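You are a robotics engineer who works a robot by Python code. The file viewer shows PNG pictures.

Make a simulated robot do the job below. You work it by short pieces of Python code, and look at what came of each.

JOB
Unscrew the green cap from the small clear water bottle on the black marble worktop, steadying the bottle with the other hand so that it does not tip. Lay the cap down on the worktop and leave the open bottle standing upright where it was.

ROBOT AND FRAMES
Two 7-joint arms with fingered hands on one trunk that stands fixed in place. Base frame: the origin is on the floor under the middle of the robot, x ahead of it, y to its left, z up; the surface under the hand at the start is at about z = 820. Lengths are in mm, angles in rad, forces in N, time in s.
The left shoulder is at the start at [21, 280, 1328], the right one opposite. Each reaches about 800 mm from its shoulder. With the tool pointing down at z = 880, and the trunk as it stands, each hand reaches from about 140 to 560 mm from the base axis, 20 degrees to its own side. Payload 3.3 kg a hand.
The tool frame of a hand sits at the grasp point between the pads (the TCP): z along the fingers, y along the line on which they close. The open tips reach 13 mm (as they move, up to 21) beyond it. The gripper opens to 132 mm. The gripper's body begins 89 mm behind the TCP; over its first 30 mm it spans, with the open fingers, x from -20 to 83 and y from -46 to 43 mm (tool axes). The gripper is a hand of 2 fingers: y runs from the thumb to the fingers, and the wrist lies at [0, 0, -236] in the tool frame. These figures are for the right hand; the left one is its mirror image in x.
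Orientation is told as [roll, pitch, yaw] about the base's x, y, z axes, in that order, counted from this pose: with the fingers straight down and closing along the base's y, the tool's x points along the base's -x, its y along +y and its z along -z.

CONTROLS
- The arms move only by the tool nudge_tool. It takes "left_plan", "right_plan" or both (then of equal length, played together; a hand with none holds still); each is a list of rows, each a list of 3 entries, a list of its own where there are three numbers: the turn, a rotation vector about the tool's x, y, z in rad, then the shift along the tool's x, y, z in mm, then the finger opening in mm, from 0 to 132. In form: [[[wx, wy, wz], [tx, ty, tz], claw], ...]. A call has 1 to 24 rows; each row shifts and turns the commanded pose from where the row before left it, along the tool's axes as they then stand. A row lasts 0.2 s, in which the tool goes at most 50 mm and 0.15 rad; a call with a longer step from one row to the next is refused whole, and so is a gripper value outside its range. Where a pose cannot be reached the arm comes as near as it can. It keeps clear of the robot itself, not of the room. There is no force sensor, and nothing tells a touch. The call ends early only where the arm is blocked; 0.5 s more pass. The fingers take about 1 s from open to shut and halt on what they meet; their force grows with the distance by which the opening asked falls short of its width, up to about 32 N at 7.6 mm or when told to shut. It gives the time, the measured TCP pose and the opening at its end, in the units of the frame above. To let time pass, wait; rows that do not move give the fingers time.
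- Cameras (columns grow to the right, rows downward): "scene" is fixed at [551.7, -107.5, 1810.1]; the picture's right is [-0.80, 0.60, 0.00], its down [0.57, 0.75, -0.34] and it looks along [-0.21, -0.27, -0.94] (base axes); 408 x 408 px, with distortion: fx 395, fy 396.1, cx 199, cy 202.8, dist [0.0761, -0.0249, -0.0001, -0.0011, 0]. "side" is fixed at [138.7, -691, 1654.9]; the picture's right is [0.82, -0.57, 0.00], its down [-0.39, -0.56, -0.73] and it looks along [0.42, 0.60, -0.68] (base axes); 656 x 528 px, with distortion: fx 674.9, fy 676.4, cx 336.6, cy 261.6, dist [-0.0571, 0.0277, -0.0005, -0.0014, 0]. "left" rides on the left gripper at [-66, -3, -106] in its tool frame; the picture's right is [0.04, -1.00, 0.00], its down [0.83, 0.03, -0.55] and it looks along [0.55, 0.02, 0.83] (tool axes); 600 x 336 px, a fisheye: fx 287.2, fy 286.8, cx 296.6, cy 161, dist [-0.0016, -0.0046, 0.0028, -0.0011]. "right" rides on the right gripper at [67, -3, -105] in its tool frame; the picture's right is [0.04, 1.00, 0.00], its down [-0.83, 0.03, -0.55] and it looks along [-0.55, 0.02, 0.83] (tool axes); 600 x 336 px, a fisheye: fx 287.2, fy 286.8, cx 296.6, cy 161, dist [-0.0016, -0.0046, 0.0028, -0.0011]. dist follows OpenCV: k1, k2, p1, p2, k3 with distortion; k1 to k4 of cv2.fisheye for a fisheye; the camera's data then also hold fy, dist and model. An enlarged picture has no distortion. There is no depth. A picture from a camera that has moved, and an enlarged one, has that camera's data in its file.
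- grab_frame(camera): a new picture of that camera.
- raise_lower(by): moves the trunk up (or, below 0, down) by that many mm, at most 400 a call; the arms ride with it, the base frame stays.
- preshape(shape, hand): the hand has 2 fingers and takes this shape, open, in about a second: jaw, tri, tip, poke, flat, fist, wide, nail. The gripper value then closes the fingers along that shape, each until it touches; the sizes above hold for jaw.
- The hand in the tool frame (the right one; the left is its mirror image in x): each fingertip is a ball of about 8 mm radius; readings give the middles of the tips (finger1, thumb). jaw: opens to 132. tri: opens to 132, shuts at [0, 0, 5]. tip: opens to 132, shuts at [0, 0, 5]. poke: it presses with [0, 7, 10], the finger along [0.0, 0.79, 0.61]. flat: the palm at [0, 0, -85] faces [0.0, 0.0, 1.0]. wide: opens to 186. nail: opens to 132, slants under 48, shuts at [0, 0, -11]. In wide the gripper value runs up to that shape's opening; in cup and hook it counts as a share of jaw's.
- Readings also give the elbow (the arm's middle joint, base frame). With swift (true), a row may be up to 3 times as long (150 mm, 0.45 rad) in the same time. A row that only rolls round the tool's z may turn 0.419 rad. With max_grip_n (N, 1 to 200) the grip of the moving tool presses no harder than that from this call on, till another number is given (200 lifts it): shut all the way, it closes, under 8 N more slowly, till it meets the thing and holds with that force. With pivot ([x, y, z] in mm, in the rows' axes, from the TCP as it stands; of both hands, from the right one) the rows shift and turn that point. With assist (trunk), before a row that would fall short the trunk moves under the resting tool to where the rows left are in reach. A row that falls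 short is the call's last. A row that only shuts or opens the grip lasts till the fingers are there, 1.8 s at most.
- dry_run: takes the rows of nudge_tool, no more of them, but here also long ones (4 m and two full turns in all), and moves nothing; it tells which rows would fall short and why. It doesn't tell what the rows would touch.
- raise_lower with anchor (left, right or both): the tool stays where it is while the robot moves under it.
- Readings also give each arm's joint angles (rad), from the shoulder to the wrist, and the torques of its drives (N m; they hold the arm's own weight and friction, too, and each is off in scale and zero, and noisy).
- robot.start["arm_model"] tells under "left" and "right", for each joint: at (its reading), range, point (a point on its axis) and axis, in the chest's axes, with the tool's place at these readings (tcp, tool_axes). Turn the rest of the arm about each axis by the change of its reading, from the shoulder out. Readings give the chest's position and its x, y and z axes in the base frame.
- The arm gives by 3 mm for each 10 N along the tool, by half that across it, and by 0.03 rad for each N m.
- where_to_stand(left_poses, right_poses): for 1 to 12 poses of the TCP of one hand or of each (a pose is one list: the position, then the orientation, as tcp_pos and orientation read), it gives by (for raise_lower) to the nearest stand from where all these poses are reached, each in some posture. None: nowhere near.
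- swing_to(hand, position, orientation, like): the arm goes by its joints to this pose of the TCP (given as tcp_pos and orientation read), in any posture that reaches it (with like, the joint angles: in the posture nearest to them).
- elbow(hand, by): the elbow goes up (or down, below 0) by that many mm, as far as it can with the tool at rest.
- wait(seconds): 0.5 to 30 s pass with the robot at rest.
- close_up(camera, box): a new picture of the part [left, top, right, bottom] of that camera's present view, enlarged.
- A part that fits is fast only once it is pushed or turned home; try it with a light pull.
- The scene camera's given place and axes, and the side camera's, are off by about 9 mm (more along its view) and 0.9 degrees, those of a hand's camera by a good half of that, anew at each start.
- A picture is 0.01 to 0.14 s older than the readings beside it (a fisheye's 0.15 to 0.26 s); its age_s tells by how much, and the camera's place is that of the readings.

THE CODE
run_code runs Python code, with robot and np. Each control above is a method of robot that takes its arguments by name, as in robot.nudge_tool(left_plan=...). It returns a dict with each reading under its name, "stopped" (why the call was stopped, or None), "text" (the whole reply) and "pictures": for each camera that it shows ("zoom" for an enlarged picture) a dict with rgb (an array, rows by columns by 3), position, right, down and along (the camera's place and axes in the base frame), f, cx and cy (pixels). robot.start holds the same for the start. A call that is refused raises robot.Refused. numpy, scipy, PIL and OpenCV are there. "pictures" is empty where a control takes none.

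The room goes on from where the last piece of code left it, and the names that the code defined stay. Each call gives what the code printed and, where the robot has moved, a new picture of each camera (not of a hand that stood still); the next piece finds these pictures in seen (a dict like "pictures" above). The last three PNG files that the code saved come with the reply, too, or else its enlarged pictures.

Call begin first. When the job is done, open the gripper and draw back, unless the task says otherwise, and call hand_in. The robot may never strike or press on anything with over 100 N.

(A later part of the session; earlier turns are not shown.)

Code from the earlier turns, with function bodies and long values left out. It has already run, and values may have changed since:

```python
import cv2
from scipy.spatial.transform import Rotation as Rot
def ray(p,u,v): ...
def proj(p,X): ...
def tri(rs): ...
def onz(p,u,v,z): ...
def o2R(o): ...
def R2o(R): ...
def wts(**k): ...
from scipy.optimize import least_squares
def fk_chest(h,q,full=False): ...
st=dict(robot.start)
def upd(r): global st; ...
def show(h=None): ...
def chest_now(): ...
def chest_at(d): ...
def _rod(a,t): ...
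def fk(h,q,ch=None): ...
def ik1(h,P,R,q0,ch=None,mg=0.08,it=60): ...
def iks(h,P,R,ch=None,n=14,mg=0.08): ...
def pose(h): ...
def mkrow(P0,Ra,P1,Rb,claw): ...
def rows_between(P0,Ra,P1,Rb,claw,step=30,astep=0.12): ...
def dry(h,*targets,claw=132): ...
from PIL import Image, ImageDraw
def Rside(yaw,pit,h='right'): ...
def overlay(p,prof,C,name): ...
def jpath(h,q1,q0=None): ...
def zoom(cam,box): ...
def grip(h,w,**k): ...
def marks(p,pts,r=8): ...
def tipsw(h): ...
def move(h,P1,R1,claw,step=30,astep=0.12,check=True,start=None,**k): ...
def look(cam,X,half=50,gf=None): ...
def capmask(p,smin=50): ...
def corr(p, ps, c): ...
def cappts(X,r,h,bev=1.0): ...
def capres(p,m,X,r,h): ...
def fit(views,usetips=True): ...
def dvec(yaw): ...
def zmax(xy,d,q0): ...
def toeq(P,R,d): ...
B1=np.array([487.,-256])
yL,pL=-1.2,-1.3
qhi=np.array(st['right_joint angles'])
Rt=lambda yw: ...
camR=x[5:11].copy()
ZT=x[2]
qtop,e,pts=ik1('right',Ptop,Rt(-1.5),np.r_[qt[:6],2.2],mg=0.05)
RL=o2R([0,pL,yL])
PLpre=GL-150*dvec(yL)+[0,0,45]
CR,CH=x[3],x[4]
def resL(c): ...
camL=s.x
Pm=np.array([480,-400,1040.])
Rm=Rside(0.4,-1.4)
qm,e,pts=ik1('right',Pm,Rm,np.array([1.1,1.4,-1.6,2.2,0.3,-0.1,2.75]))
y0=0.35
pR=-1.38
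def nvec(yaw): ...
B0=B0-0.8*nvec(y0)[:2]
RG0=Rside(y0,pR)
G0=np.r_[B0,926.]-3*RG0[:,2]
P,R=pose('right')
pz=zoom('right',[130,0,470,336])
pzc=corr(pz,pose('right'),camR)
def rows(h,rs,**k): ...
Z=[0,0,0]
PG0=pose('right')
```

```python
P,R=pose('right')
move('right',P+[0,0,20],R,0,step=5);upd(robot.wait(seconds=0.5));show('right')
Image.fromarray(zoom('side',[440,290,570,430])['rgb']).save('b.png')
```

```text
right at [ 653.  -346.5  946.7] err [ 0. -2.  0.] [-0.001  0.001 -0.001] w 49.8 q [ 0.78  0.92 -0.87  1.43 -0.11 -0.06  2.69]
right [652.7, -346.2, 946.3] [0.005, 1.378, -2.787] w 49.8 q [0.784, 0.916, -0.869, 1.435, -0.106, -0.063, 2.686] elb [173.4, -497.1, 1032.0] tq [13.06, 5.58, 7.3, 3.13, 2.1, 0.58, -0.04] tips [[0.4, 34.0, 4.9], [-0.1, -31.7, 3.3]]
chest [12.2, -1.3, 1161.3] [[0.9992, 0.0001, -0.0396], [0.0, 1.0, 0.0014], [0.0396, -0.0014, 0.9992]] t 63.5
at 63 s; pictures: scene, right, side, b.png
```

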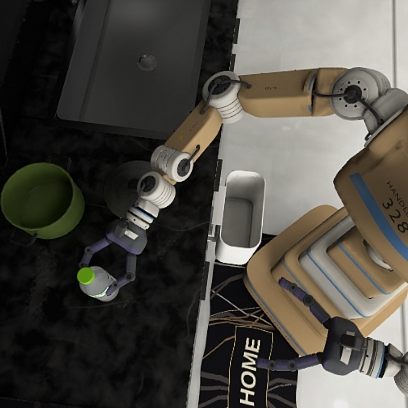

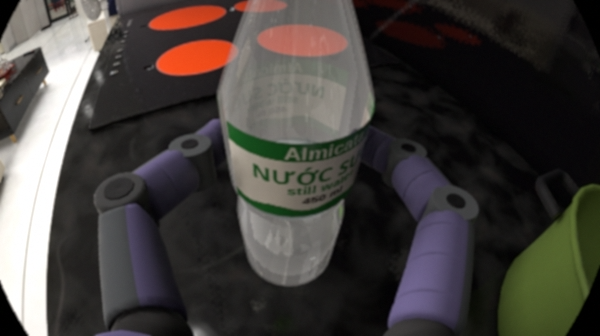

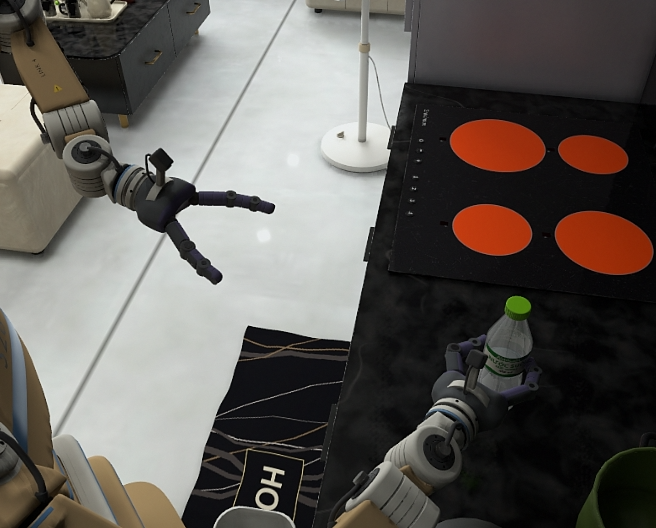

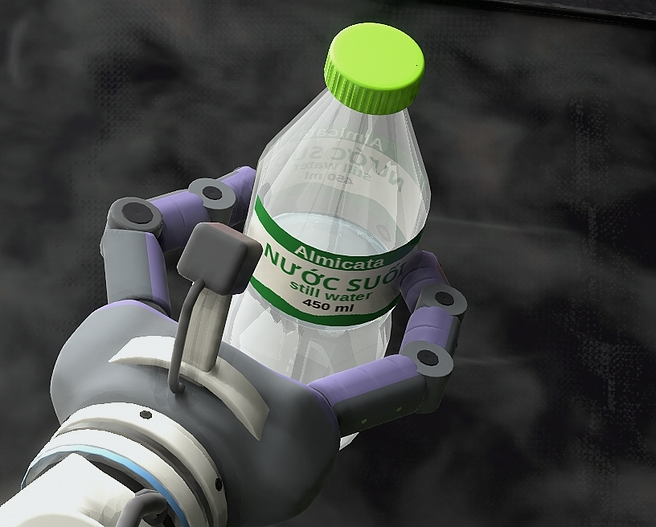

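```python
Rz=lambda a:Rot.from_euler('z',a).as_matrix()
dyaw=0.25
RG1=Rz(dyaw)@PG0[1];off=Rz(dyaw)@(PG0[0]-np.r_[B0,PG0[0][2]])
PG1=np.r_[B1,PG0[0][2]]+off
move('right',PG1+[0,0,18],RG1,0,step=12);upd(robot.wait(seconds=0.5));show('right')
Image.fromarray(zoom('scene',[110,220,250,360])['rgb']).resize((816,816)).save('a.png')
```

```text
right at [ 486.8 -256.3  945.6] err [-0.  -0.5  0.9] [-0.006  0.001  0.001] w 49.8 q [ 0.43  1.24 -0.89  2.09  0.13 -0.14  2.65]
right [486.9, -256.3, 945.8] [0.029, 1.377, -2.514] w 49.8 q [0.426, 1.243, -0.89, 2.093, 0.126, -0.14, 2.649] elb [85.3, -547.3, 1062.0] tq [8.35, 7.64, 6.91, 3.19, 2.02, 0.63, -0.07] tips [[0.4, 34.0, 4.9], [-0.1, -31.7, 3.3]]
chest [11.4, -1.5, 1162.1] [[0.9992, 0.0, -0.039], [0.0, 1.0, 0.0014], [0.039, -0.0014, 0.9992]] t 67.5
at 68 s; pictures: scene, right, side, a.png
```

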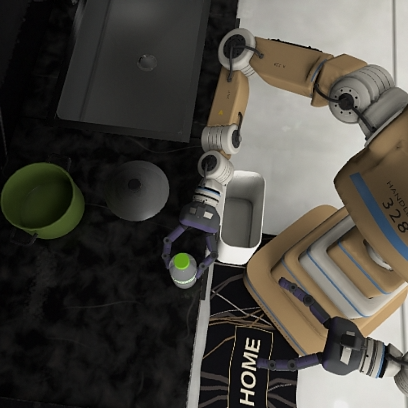

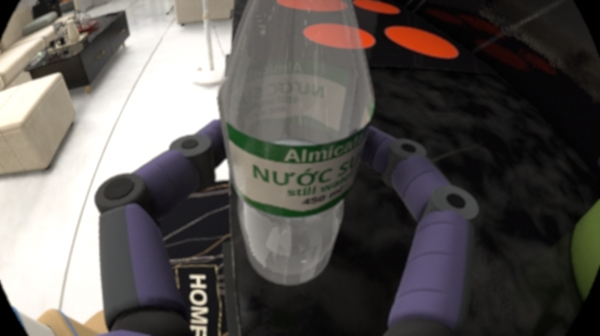

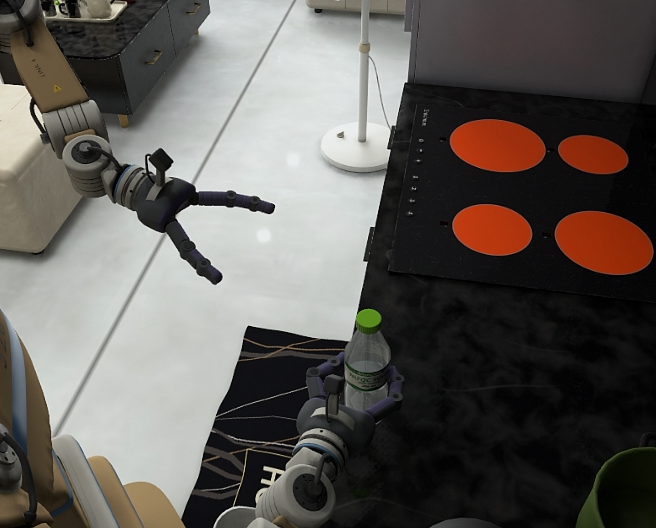

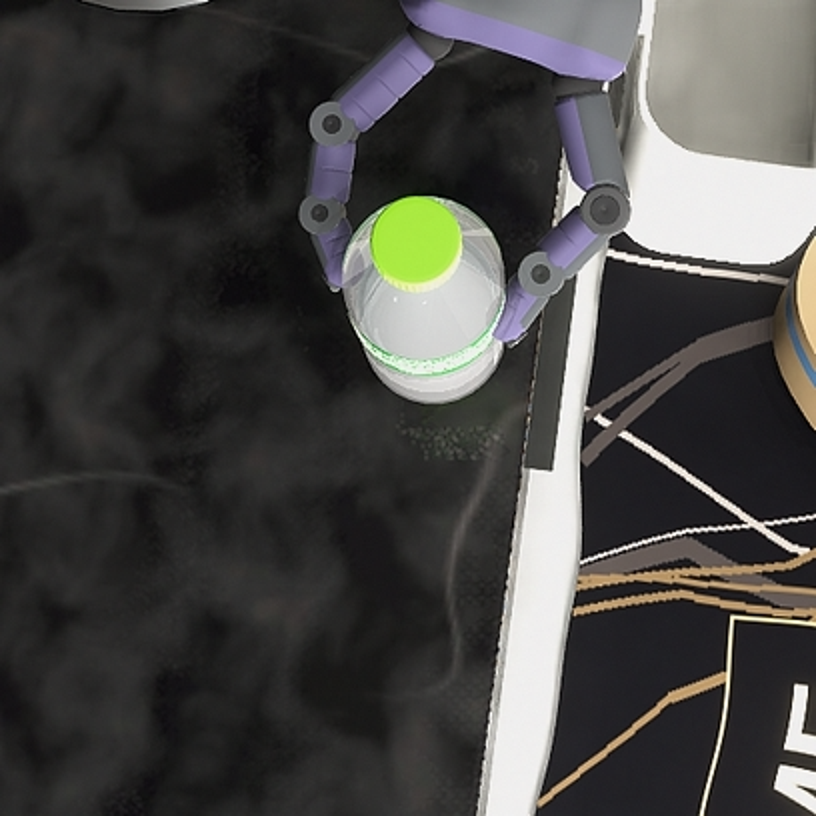

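```python
def shift(h,d,claw,n=1,w=None,**k):
    P,R=pose(h);d=np.array(d,float)
    wv=[0,0,0] if w is None else (R.T@np.array(w)/n).tolist()
    return rows(h,[[wv,(R.T@d/n).tolist(),claw]]*n,**k)
move('right',PG1+[0,0,4],RG1,0,step=4);upd(robot.wait(seconds=0.5))
def tq(h,n=3):
    t=[]
    for i in range(n): upd(robot.wait(seconds=0.5));t.append(st[h+'_joint torques'])
    return np.mean(t,0).round(2)
print(pose('right')[0],tq('right',2))
for i in range(4):
    shift('right',[0,0,-1.5],0);t=tq('right',2);print(pose('right')[0],t)
    if t[4]<1.65: break
```

```text
right at [ 485.5 -255.8  929.4] err [-1.3 -0.  -1.3] [ 0.004 -0.001  0.001] w 49.8 q [ 0.4   1.21 -0.9   2.05  0.16 -0.11  2.62]
[ 485.5 -255.8  929.8] [ 8.25  7.14  6.86  3.42  2.01  0.64 -0.06]
[ 486.1 -255.1  928.3] [ 8.12  7.33  6.84  3.56  2.    0.63 -0.08]
[ 484.9 -253.9  926.9] [ 8.1   7.18  6.88  3.54  1.98  0.62 -0.08]
[ 486.  -255.2  926.1] [ 5.88  7.66  4.6   1.9   0.7  -0.02 -0.08]
at 75 s; pictures: scene, right, side
```

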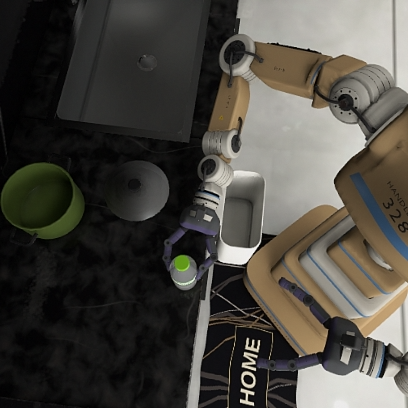

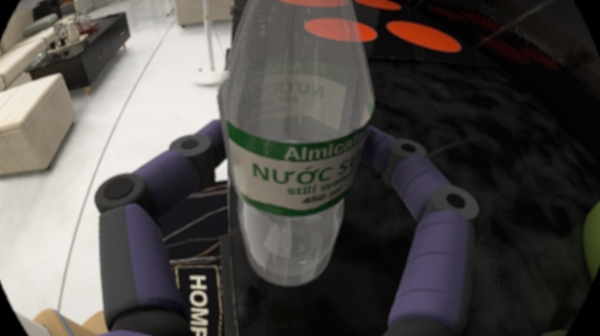

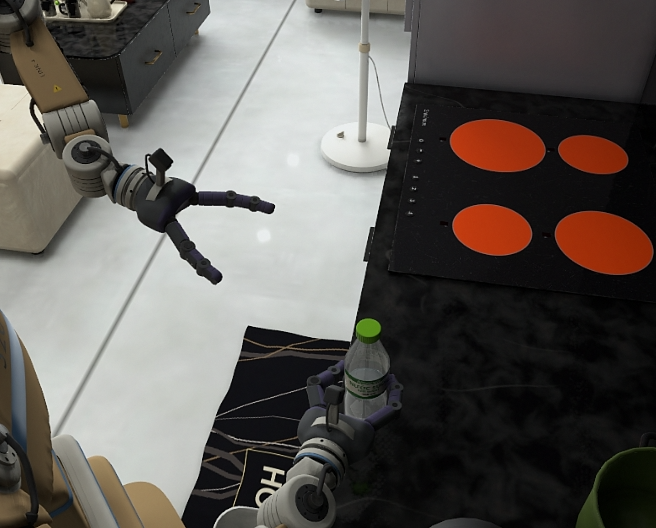

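```python
PG1m=pose('right')
rows('right',[[Z,Z,w] for w in(50,54,58,64,72,85,100)]);upd(robot.wait(seconds=0.5))
y1=0.6
P,R=pose('right')
move('right',P-95*dvec(y1)+[0,0,25],R,100,step=15)
move('right',np.array([440,-370,1040.]),Rside(y1,pR),100,step=25);upd(robot.wait(seconds=0.5))
capX1=np.r_[B1,1017.]
v1=[(look('right',capX1),pose('right'))]
def fitcap(vs,X0,cams=None):
    ms=[capmask(p) for p,_ in vs]
    def res(X): return np.concatenate([capres(corr(p,ps,c),m,X,CR,CH) for (p,ps),m,c in zip(vs,ms,cams or [camR]*len(vs))]+[[(X[2]-X0[2])*0.3]])
    s=least_squares(res,np.array(X0,float));print('cap',s.x,'rms',np.sqrt(np.mean(s.fun**2)));return s.x
try: fitcap(v1,np.r_[B1,ZT])
except Exception as e: print(e)
```

```text
right at [ 407.3 -309.1  949.6] err [-0.1 -0.7 -1.6] [-0.001  0.001 -0.001] w 97.8 q [ 0.13  1.61 -0.98  2.24  0.55  0.04  2.65]
right at [ 441.4 -370.1 1041.8] err [ 1.4 -0.1  1.8] [0.004 0.    0.002] w 97.8 q [ 0.54  1.82 -1.03  2.14  0.34  0.21  3.01]
cap [ 514.666 -215.932 1006.319] rms 3.3165574486905185
at 82 s; pictures: scene, right, side, 346_zoom.png
```

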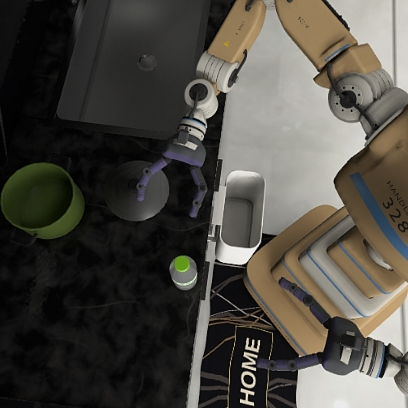

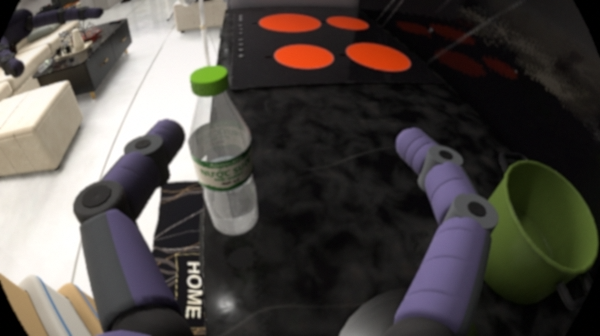

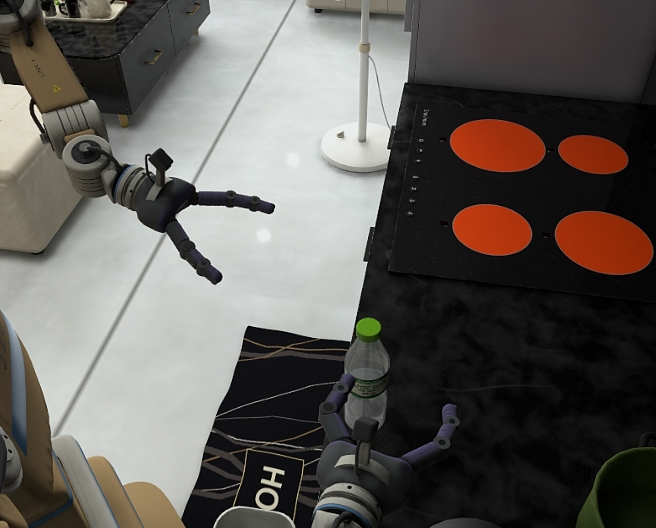

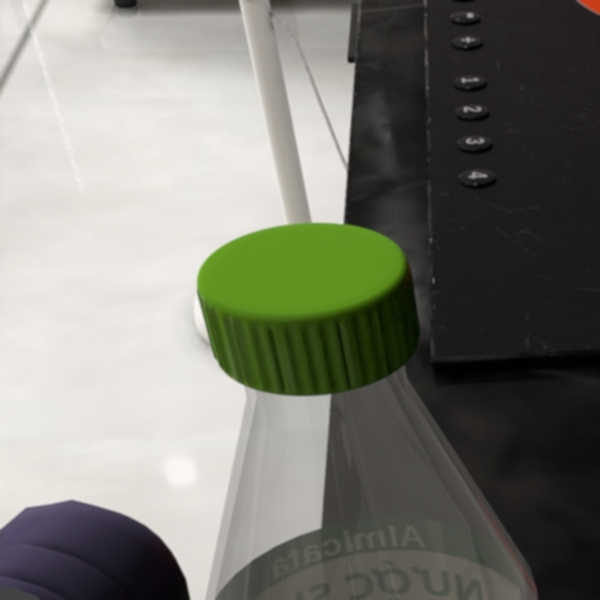

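```python
def capmask(p,smin=55):
    hsv=cv2.cvtColor(np.ascontiguousarray(p['rgb']).astype(np.uint8),cv2.COLOR_RGB2HSV)
    g=(hsv[...,0]>28)&(hsv[...,0]<55)&(hsv[...,1]>smin)
    vm=np.percentile(hsv[...,2][g&(hsv[...,1]>120)&(hsv[...,2]>50)],95)
    thr=125 if vm>225 else max(28,0.25*vm)
    m=(g&(hsv[...,2]>thr)&((vm>225)|(hsv[...,1]>100))).astype(np.uint8)
    m=cv2.morphologyEx(m,cv2.MORPH_CLOSE,np.ones((3,3)));m=cv2.morphologyEx(m,cv2.MORPH_OPEN,np.ones((5,5)))
    cs,_=cv2.findContours(m,cv2.RETR_EXTERNAL,cv2.CHAIN_APPROX_NONE)
    c=max(cs,key=cv2.contourArea);hull=cv2.convexHull(c)[:,0].astype(float)
    hull=np.r_[hull,hull[:1]];s=np.r_[0,np.cumsum(np.linalg.norm(np.diff(hull,axis=0),axis=1))]
    t=np.linspace(0,s[-1],60,endpoint=False);return np.c_[np.interp(t,s,hull[:,0]),np.interp(t,s,hull[:,1])]
X1=fitcap(v1,np.r_[B1,ZT])
move('left',PLpre,RL,110);upd(robot.wait(seconds=0.5))
move('left',np.r_[X1[:2],935]-90*dvec(yL),RL,110);upd(robot.wait(seconds=0.5))
pz=zoom('left',[170,0,430,260]);pzc=corr(pz,pose('left'),camL)
overlay(pzc,[(826,29),(860,31),(895,28),(926,31)],X1,'b.png')
```

```text
cap [ 488.376 -251.088 1022.196] rms 0.986492373982626
left at [ 432.4 -115.6  960.3] err [-0.2  0.6  0.3] [ 0.003 -0.002  0.002] w 108.1 q [ 1.77  0.1  -2.47  1.76  0.64 -0.38 -3.04]
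left at [ 457.7 -166.7  934.6] err [ 1.9  0.5 -0.4] [0.003 0.001 0.   ] w 108.8 q [ 1.66 -0.06 -2.44  1.46  0.56 -0.32 -2.92]
at 86 s; pictures: scene, left, side, b.png
```

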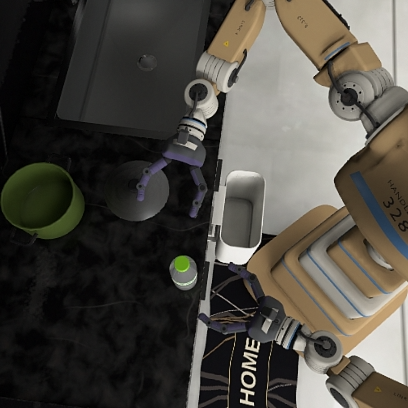

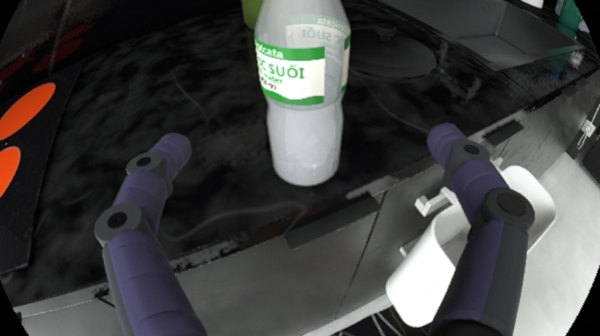

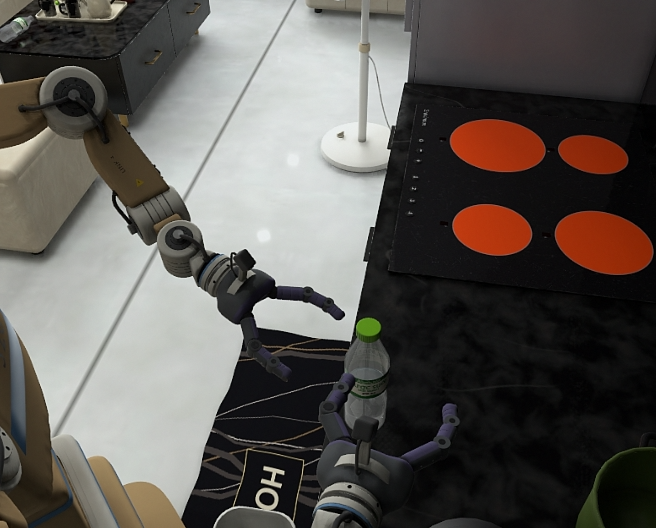

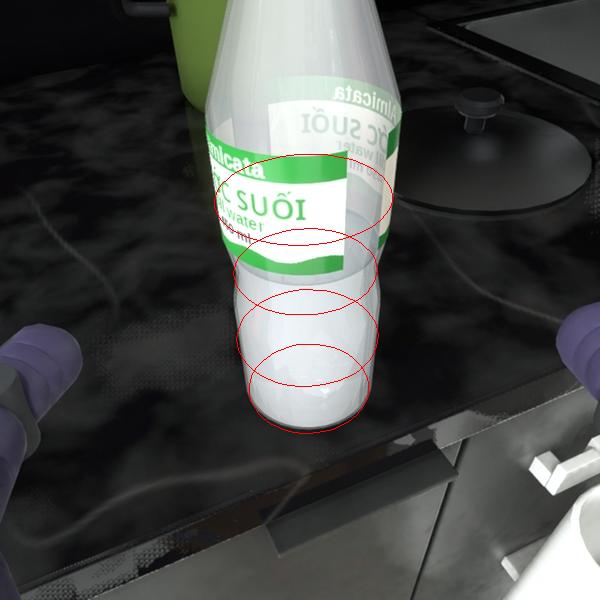

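```python
Bc=np.array([487.6,-253.0])
GL=np.r_[Bc,920.]-3*RL[:,2]
move('left',GL,RL,110,step=15);upd(robot.wait(seconds=0.5))
P,R=pose('left');print('bottle in tool',R.T@(np.r_[Bc,920]-P))
pz=zoom('left',[130,0,470,336]);pzc=corr(pz,pose('left'),camL)
overlay(pzc,[(826,29),(860,31),(895,28),(926,31)],Bc,'b.png')
za=zoom('scene',[135,220,245,330]);marks(za,tipsw('left')+[np.r_[Bc,ZT]]).resize((816,816)).save('a.png')
```

```text
left at [ 484.7 -251.8  920.1] err [-1.8 -1.5 -0.6] [-0.004 -0.002 -0.005] w 108.8 q [ 1.44 -0.31 -2.33  0.9   0.4  -0.09 -2.83]
bottle in tool [-0.339  2.021  2.257]
at 88 s; pictures: scene, left, side, b.png, a.png
```

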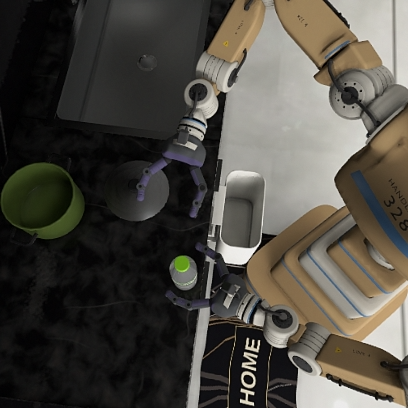

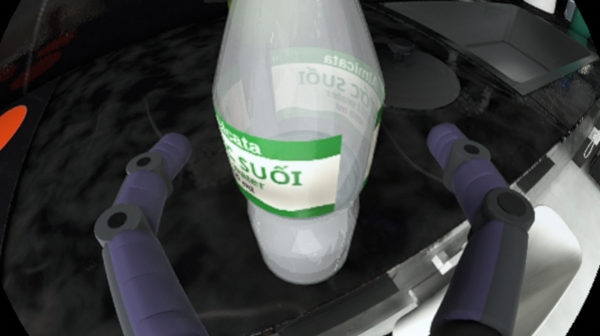

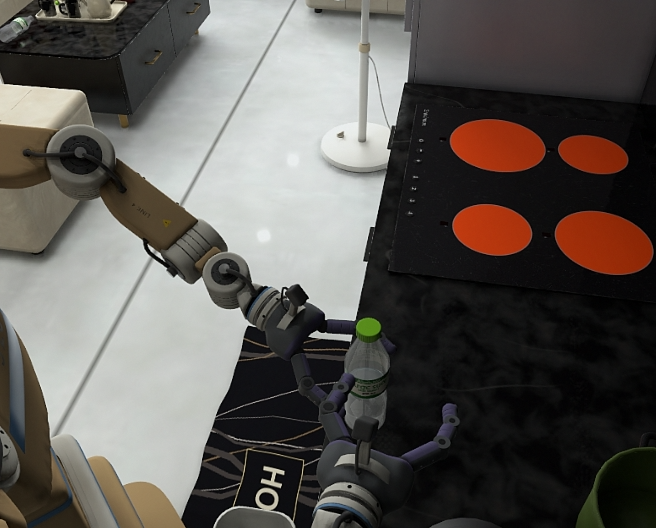

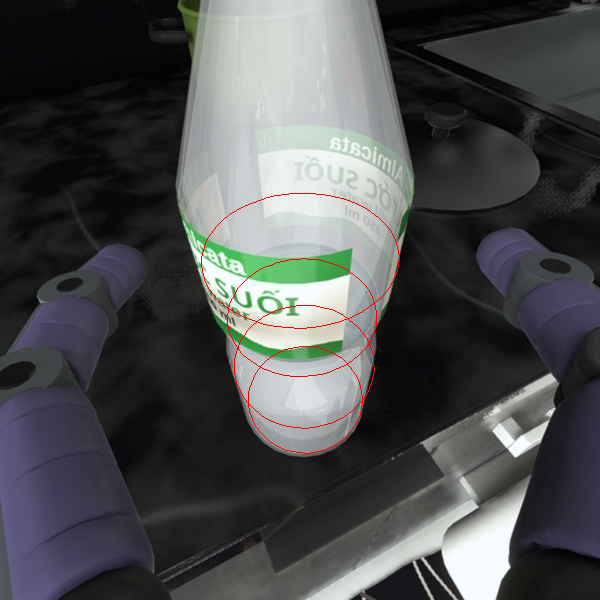

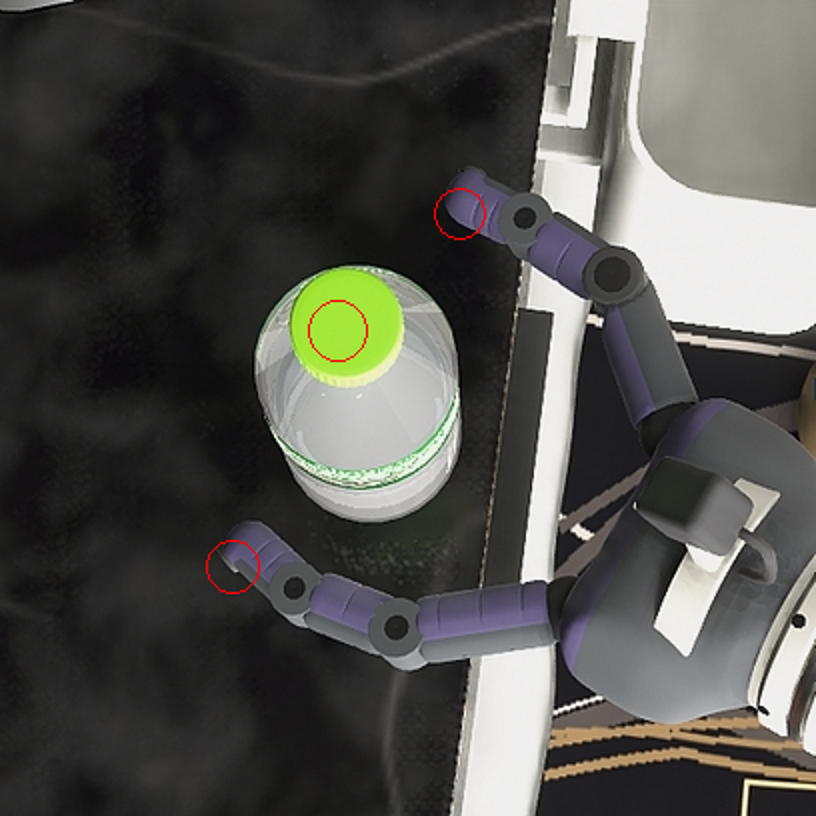

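```python
rows('left',[[Z,[0,1.4,0],95],[Z,[0,1.4,0],80],[Z,Z,72]]);upd(robot.wait(seconds=0.5))
rows('left',[[Z,Z,0]],max_grip_n=6);show('left')
rows('left',[[Z,Z,0]],max_grip_n=32);upd(robot.wait(seconds=0.5));show('left')
za=zoom('scene',[135,220,245,330]);marks(za,tipsw('left')+[np.r_[Bc,ZT]]).resize((816,816)).save('a.png')
jpath('right',qtop)
```

```text
left [488.5, -251.0, 919.6] [0.006, -1.333, -1.209] w 53.5 q [1.44, -0.312, -2.325, 0.888, 0.398, -0.082, -2.829] elb [293.7, 170.7, 1103.4] tq [13.71, -1.62, 3.67, -2.05, 1.8, -0.08, 0.04] tips [[0.4, 36.0, 5.2], [-0.3, -34.7, 4.7]]
chest [10.3, -3.0, 1168.1] [[0.9993, 0.0001, -0.0363], [0.0, 1.0, 0.0028], [0.0363, -0.0028, 0.9993]] t 91.4
left [488.3, -251.0, 919.5] [0.002, -1.333, -1.207] w 50.2 q [1.44, -0.312, -2.325, 0.888, 0.398, -0.08, -2.829] elb [290.0, 169.8, 1107.0] tq [13.88, -0.85, 3.49, -2.8, 1.69, -0.31, 0.0] tips [[-0.5, 35.0, 4.2], [-0.5, -30.3, 4.2]]
chest [10.1, -3.0, 1168.1] [[0.9993, 0.0001, -0.0362], [0.0, 1.0, 0.0028], [0.0362, -0.0028, 0.9993]] t 92.6
  tcp [ 436. -366. 1045.] z [ 0.81  0.56 -0.19] wrist [ 245. -498. 1089.] elbow [  18. -570. 1209.]
  tcp [ 443. -336.  998.] z [ 0.72  0.65 -0.25] wrist [ 273. -489. 1057.] elbow [  41. -573. 1166.]
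  tcp [ 446. -289.  961.] z [ 0.58  0.75 -0.33] wrist [ 310. -466. 1038.] elbow [  81. -566. 1139.]
  tcp [ 442. -243.  935.] z [ 0.39  0.81 -0.43] wrist [ 350. -435. 1037.] elbow [ 129. -552. 1134.]
  tcp [ 433. -215.  920.] z [ 0.19  0.8  -0.57] wrist [ 387. -404. 1054.] elbow [ 178. -530. 1151.]
  tcp [ 428. -217.  919.] z [ 0.04  0.69 -0.73] wrist [ 419. -379. 1091.] elbow [ 217. -501. 1189.]
  tcp [ 430. -247.  941.] z [-0.04  0.49 -0.87] wrist [ 440. -362. 1147.] elbow [ 239. -468. 1242.]
  tcp [ 435. -295.  994.] z [-0.05  0.24 -0.97] wrist [ 446. -353. 1223.] elbow [ 239. -429. 1303.]
  tcp [ 430. -345. 1078.] z [ 0. -0. -1.] wrist [ 429. -345. 1314.] elbow [ 217. -388. 1363.]
at 93 s; pictures: scene, left, side, a.png
```

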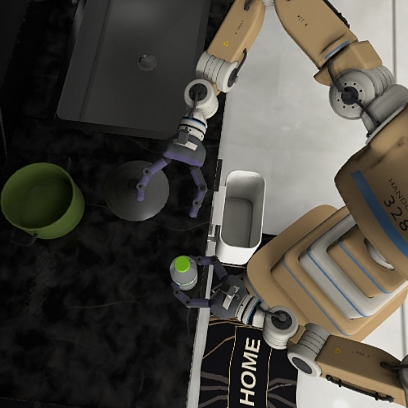

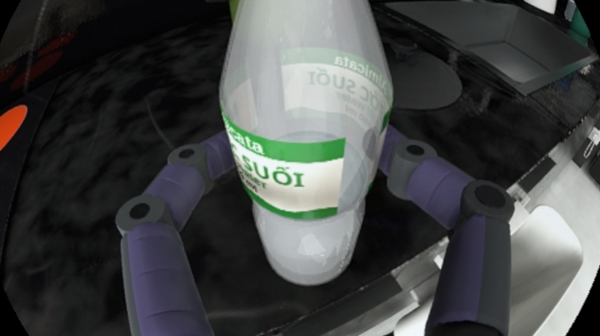

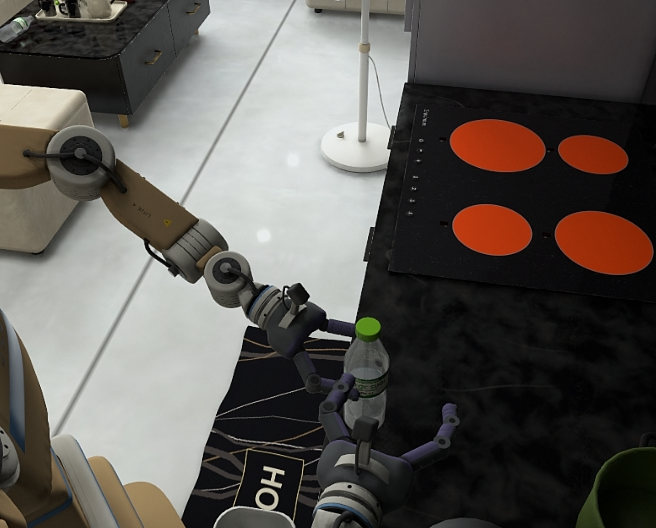

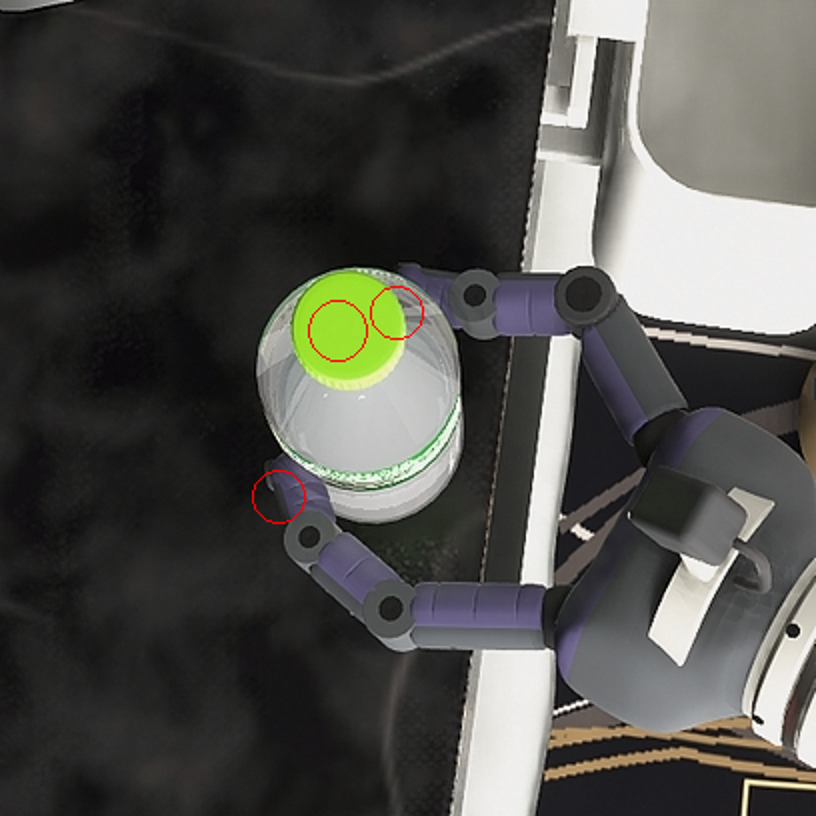

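```python
PL0=pose('left')
grip('right',70)
move('right',np.array([460,-460,1130.]),Rside(0.5,pR),70)
show()
jpath('right',qhi);print();jpath('right',qtop)
```

```text
right at [ 460.9 -460.9 1130.1] err [ 0.9 -0.9  0.1] [ 0.001 -0.001  0.002] w 70.2 q [ 2.26  1.82 -1.87  1.91 -0.58  0.36  3.03]
left [488.4, -250.9, 919.5] [0.006, -1.333, -1.209] w 50.2 q [1.491, -0.298, -2.311, 0.948, 0.384, -0.105, -2.819] elb [294.5, 176.7, 1104.1] tq [13.95, -0.74, 4.21, -2.73, 1.78, -0.2, 0.07] tips [[-0.5, 35.0, 4.2], [-0.5, -30.3, 4.2]]
right [460.9, -460.9, 1130.1] [-0.003, 1.381, -2.643] w 70.2 q [2.258, 1.815, -1.866, 1.906, -0.583, 0.365, 3.033] elb [-0.5, -567.1, 1123.6] tq [3.97, -6.3, 6.66, 0.25, 1.5, -0.02, -0.04] tips [[0.2, 43.4, 5.3], [0.2, -44.6, 5.0]]
chest [11.7, -4.2, 1156.1] [[0.9992, 0.0001, -0.0405], [0.0, 1.0, 0.003], [0.0405, -0.003, 0.9992]] t 95.7
  tcp [ 457. -459. 1134.] z [ 0.86  0.47 -0.19] wrist [ 253. -570. 1178.] elbow [  -3. -571. 1123.]
  tcp [ 458. -458. 1133.] z [ 0.86  0.47 -0.19] wrist [ 254. -569. 1178.] elbow [  -0. -571. 1121.]
  tcp [ 459. -457. 1132.] z [ 0.86  0.47 -0.2 ] wrist [ 256. -568. 1178.] elbow [   2. -571. 1119.]
  tcp [ 460. -456. 1131.] z [ 0.86  0.47 -0.2 ] wrist [ 257. -567. 1177.] elbow [   4. -571. 1117.]
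  tcp [ 461. -455. 1130.] z [ 0.86  0.47 -0.2 ] wrist [ 258. -565. 1178.] elbow [   6. -571. 1116.]
  tcp [ 463. -453. 1129.] z [ 0.86  0.47 -0.21] wrist [ 260. -564. 1178.] elbow [   9. -571. 1114.]
  tcp [ 464. -452. 1128.] z [ 0.86  0.47 -0.21] wrist [ 261. -563. 1178.] elbow [  11. -570. 1113.]
  tcp [ 465. -450. 1127.] z [ 0.86  0.47 -0.22] wrist [ 263. -561. 1178.] elbow [  14. -570. 1111.]
  tcp [ 466. -449. 1127.] z [ 0.85  0.47 -0.22] wrist [ 264. -560. 1179.] elbow [  16. -570. 1110.]

  tcp [ 457. -459. 1134.] z [ 0.86  0.47 -0.19] wrist [ 253. -570. 1178.] elbow [  -3. -571. 1123.]
  tcp [ 471. -419. 1106.] z [ 0.76  0.56 -0.35] wrist [ 293. -551. 1188.] elbow [  38. -574. 1151.]
  tcp [ 476. -388. 1080.] z [ 0.63  0.59 -0.5 ] wrist [ 327. -528. 1199.] elbow [  77. -569. 1182.]
  tcp [ 474. -365. 1058.] z [ 0.49  0.58 -0.65] wrist [ 357. -502. 1212.] elbow [ 112. -556. 1214.]
  tcp [ 467. -352. 1043.] z [ 0.36  0.52 -0.78] wrist [ 381. -475. 1226.] elbow [ 144. -535. 1246.]
  tcp [ 458. -347. 1035.] z [ 0.24  0.42 -0.88] wrist [ 401. -446. 1242.] elbow [ 171. -507. 1276.]
  tcp [ 449. -346. 1036.] z [ 0.14  0.29 -0.95] wrist [ 416. -415. 1260.] elbow [ 193. -472. 1304.]
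  tcp [ 440. -347. 1046.] z [ 0.06  0.15 -0.99] wrist [ 426. -382. 1280.] elbow [ 209. -433. 1329.]
  tcp [ 431. -346. 1064.] z [-0.  0. -1.] wrist [ 431. -346. 1301.] elbow [ 219. -389. 1350.]
at 96 s; pictures: scene, right, side
```

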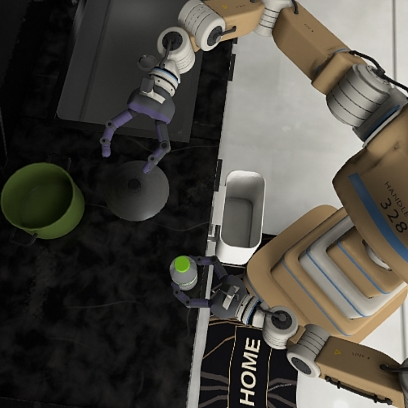

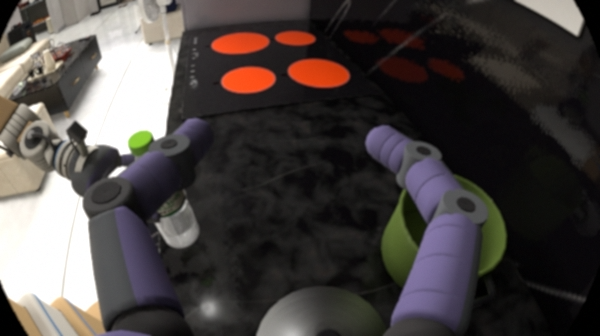

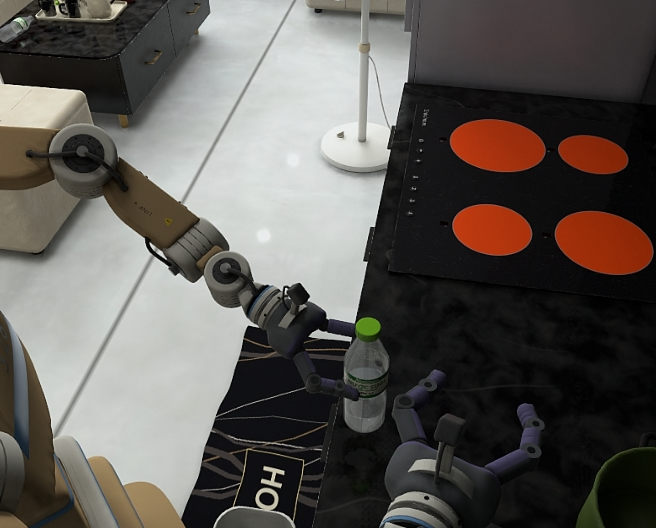

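```python
def clearance(q1,w=70,q0=None):
    q0=np.array(st['right_joint angles']) if q0 is None else q0;out=[]
    loc=np.array([[0,w/2+8,5],[0,-w/2-8,5],[0,w/2+20,-15],[0,-w/2-20,-15],[0,w/2+32,-48],[0,-w/2-32,-48],[67,0,-105],[0,0,-90]])
    for t in np.linspace(0,1,21):
        p,Rr,_,_=fk('right',q0+(q1-q0)*t);X=p+loc@Rr.T
        dz=np.maximum(X[:,2]-1023,0);dr=np.maximum(np.linalg.norm(X[:,:2]-Bc,axis=1)-31,0);out.append((np.hypot(dz,dr).min(),X[:,2].min()))
    return np.min(out,0).round()
Ptop=np.array([420,-365,1070.])
qtop,e,pts=ik1('right',Ptop,Rt(-1.5),qtop,mg=0.04);print(qtop,e,clearance(qtop))
if clearance(qtop)[0]>45 and e<5e-3:
    upd(robot.swing_to(hand='right',position=Ptop.tolist(),orientation=[0,0,-1.5],like=qtop.tolist()));show()
    print(dry('right',([*Bc,1058],Rt(-1.5)),([*Bc,1058],Rt(0.5)),([*Bc,1058],Rt(2.5)),([*Bc,1058],Rt(3.6)),claw=70)[:300])
```

```text
[ 2.524  0.487 -2.439  1.395 -1.426  0.816  2.11 ] 0.00011074291876935768 [  74. 1024.]
left [488.5, -250.9, 919.5] [0.006, -1.333, -1.213] w 50.2 q [1.494, -0.3, -2.311, 0.953, 0.38, -0.11, -2.819] elb [297.9, 174.0, 1104.3] tq [13.76, -1.41, 3.66, -3.11, 1.75, -0.13, 0.08] tips [[-0.5, 35.0, 4.2], [-0.5, -30.3, 4.2]]
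right [421.1, -366.3, 1070.3] [-0.002, 0.001, -1.495] w 70.2 q [2.546, 0.492, -2.443, 1.414, -1.428, 0.824, 2.11] elb [202.1, -403.0, 1353.8] tq [11.33, -3.42, 4.0, -2.95, 0.02, -0.06, -0.05] tips [[0.2, 43.4, 5.3], [0.2, -44.6, 5.0]]
chest [12.3, -2.1, 1155.1] [[0.9991, 0.0001, -0.0419], [-0.0001, 1.0, 0.0018], [0.0419, -0.0018, 0.9991]] t 98.3
every row is in reach | right fingertips at the last pose, as now bent (base frame): [[506.0, -291.0, 1053.0], [468.0, -213.0, 1053.0]]
at 98 s; pictures: scene, right, side
```

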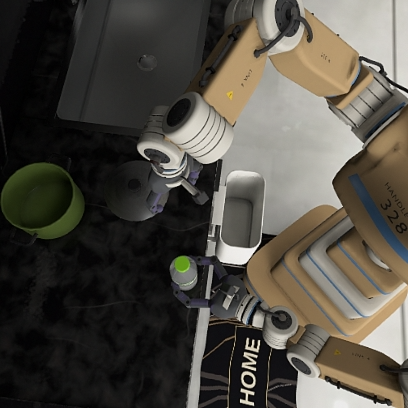

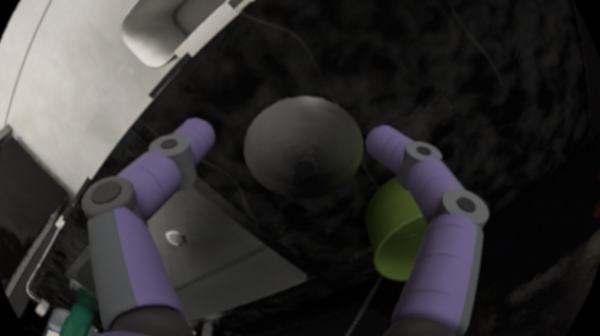

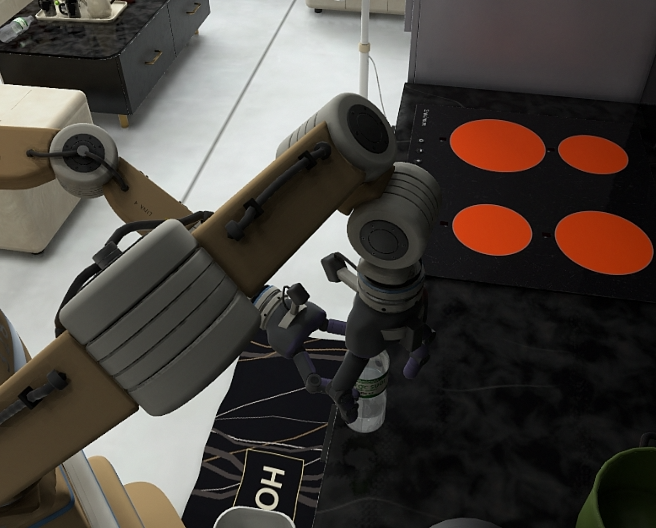

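```python
move('right',np.r_[Bc,1055],Rt(-1.5),70,step=20);upd(robot.wait(seconds=0.5))
def roll(h,a,claw,step=0.3,dz=0,**k):
    n=int(np.ceil(abs(a)/step))
    return rows(h,[[[0,0,a/n],[0,0,dz/n],claw]]*n,**k)
vt=[]
capX1=np.r_[Bc,1017.]
for i in range(4):
    vt.append((look('right',capX1,half=60),pose('right')));print(pose('right')[0],st['right_orientation'],st['right_joint angles'])
    if i<3: roll('right',-1.57,70);upd(robot.wait(seconds=0.5))
def sheet(vs,name='v.png'):
    ims=[]
    for p,_ in vs:
        im=Image.fromarray(p['rgb']).convert('RGB');d=ImageDraw.Draw(im)
        for u,v in capmask(p): d.ellipse([u-2,v-2,u+2,v+2],fill=(255,0,0))
        ims.append(np.array(im.resize((400,400))))
    Image.fromarray(np.hstack(ims)).save(name)
sheet(vt)
for v in vt: fitcap([v],np.r_[Bc,ZT])
X1=fitcap(vt,np.r_[Bc,ZT])
```

```text
right at [ 487.3 -250.6 1054.4] err [-0.3  2.4 -0.6] [ 0.    -0.002 -0.006] w 70.2 q [ 2.33  0.11 -2.44  1.05 -1.32  0.98  2.24]
[ 487.3 -250.6 1054.5] [0.002, 0.002, -1.506] [2.325, 0.11, -2.443, 1.051, -1.318, 0.979, 2.244]
[ 487.8 -251.8 1052.8] [0.0, -0.006, 0.064] [2.374, 0.108, -2.529, 1.14, -1.148, 1.018, 0.806]
[ 487.5 -252.6 1054.8] [-0.003, 0.002, 1.637] [2.365, 0.108, -2.515, 1.122, -1.183, 1.012, -0.791]
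[ 487.4 -252.5 1054.5] [-0.002, 0.003, -3.077] [2.367, 0.106, -2.52, 1.121, -1.178, 1.019, -2.361]
cap [ 488.261 -248.744 1027.343] rms 0.3390341166529873
cap [ 486.399 -252.42  1026.208] rms 0.23599925772283606
cap [ 488.483 -254.064 1025.961] rms 0.6014391109223826
cap [ 491.385 -249.921 1026.88 ] rms 0.3986283992139493
cap [ 488.676 -251.426 1021.373] rms 1.0033362787162374
at 108 s; pictures: scene, right, side, v.png
```

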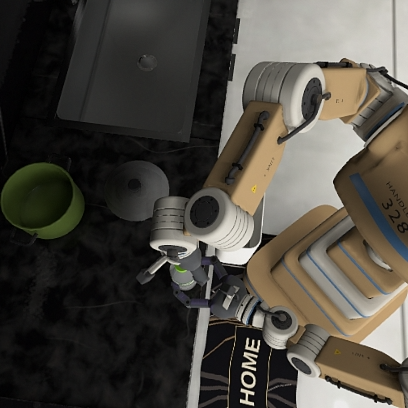

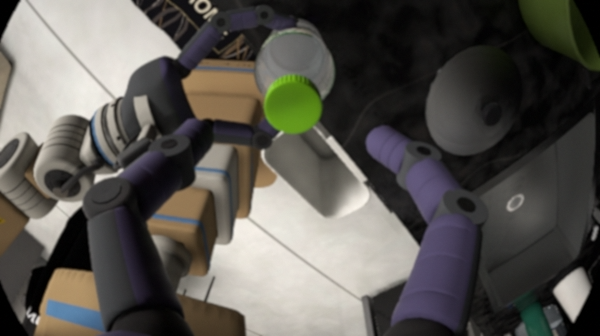

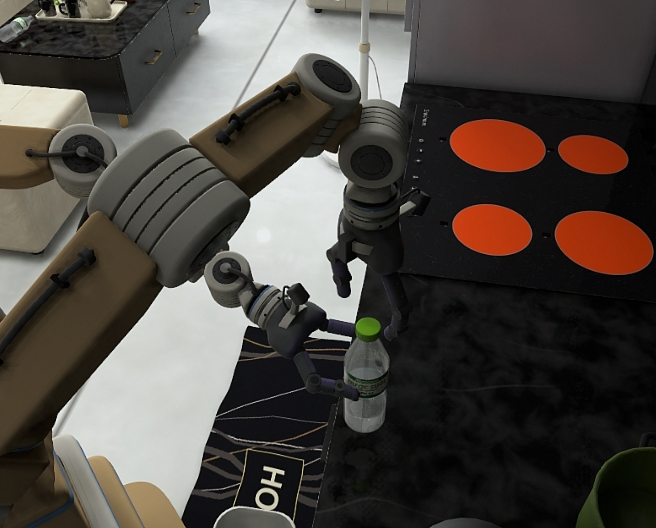

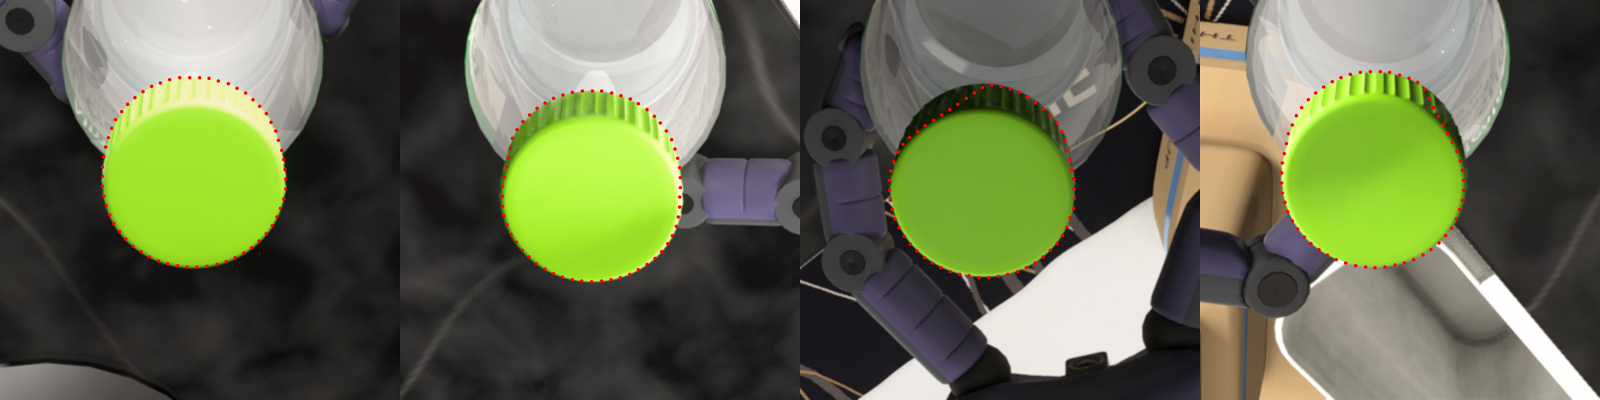

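```python
roll('right',5.2,70,step=0.35);upd(robot.wait(seconds=0.5));show('right')
Cx=np.array([488.7,-251.4]);yw0=st['right_orientation'][2]
move('right',np.r_[Cx,1021.],Rt(yw0),55,step=10);upd(robot.wait(seconds=0.5))
def fine(h,Pt,Rg,claw,tol=0.8,n=3):
    for i in range(n):
        P,R=pose(h);e=Pt-P;w=Rot.from_matrix(R.T@Rg).as_rotvec()
        if np.linalg.norm(e)<tol and np.linalg.norm(w)<0.006: break
        rows(h,[[(w*0.7).tolist(),(R.T@e*0.8).tolist(),claw]]);upd(robot.wait(seconds=0.5))
    print(h,'fine',pose(h)[0],st[h+'_orientation'])
fine('right',np.r_[Cx,1021.],Rt(yw0),55)
Image.fromarray(zoom('side',[320,280,420,380])['rgb']).save('b.png')
Image.fromarray(zoom('right',[180,60,400,240])['rgb']).save('a.png')
```

```text
right [487.5, -252.8, 1055.1] [-0.001, -0.004, -1.99] w 70.2 q [2.311, 0.106, -2.429, 1.025, -1.354, 0.969, 2.698] elb [262.8, -292.8, 1333.5] tq [14.63, 1.02, 2.43, -3.46, 0.08, -0.04, -0.13] tips [[0.2, 43.4, 5.3], [0.2, -44.6, 5.0]]
chest [13.4, -0.6, 1162.7] [[0.9992, 0.0, -0.0398], [0.0, 1.0, 0.0012], [0.0398, -0.0012, 0.9992]] t 112.0
right at [ 488.9 -248.9 1021.1] err [0.2 2.5 0.1] [ 0.006 -0.001 -0.008] w 54.8 q [ 2.24  0.18 -2.31  1.12 -1.33  0.82  2.79]
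right fine [ 488.1 -251.6 1020.9] [0.006, 0.006, -1.989]
at 117 s; pictures: scene, right, side, b.png, a.png
```

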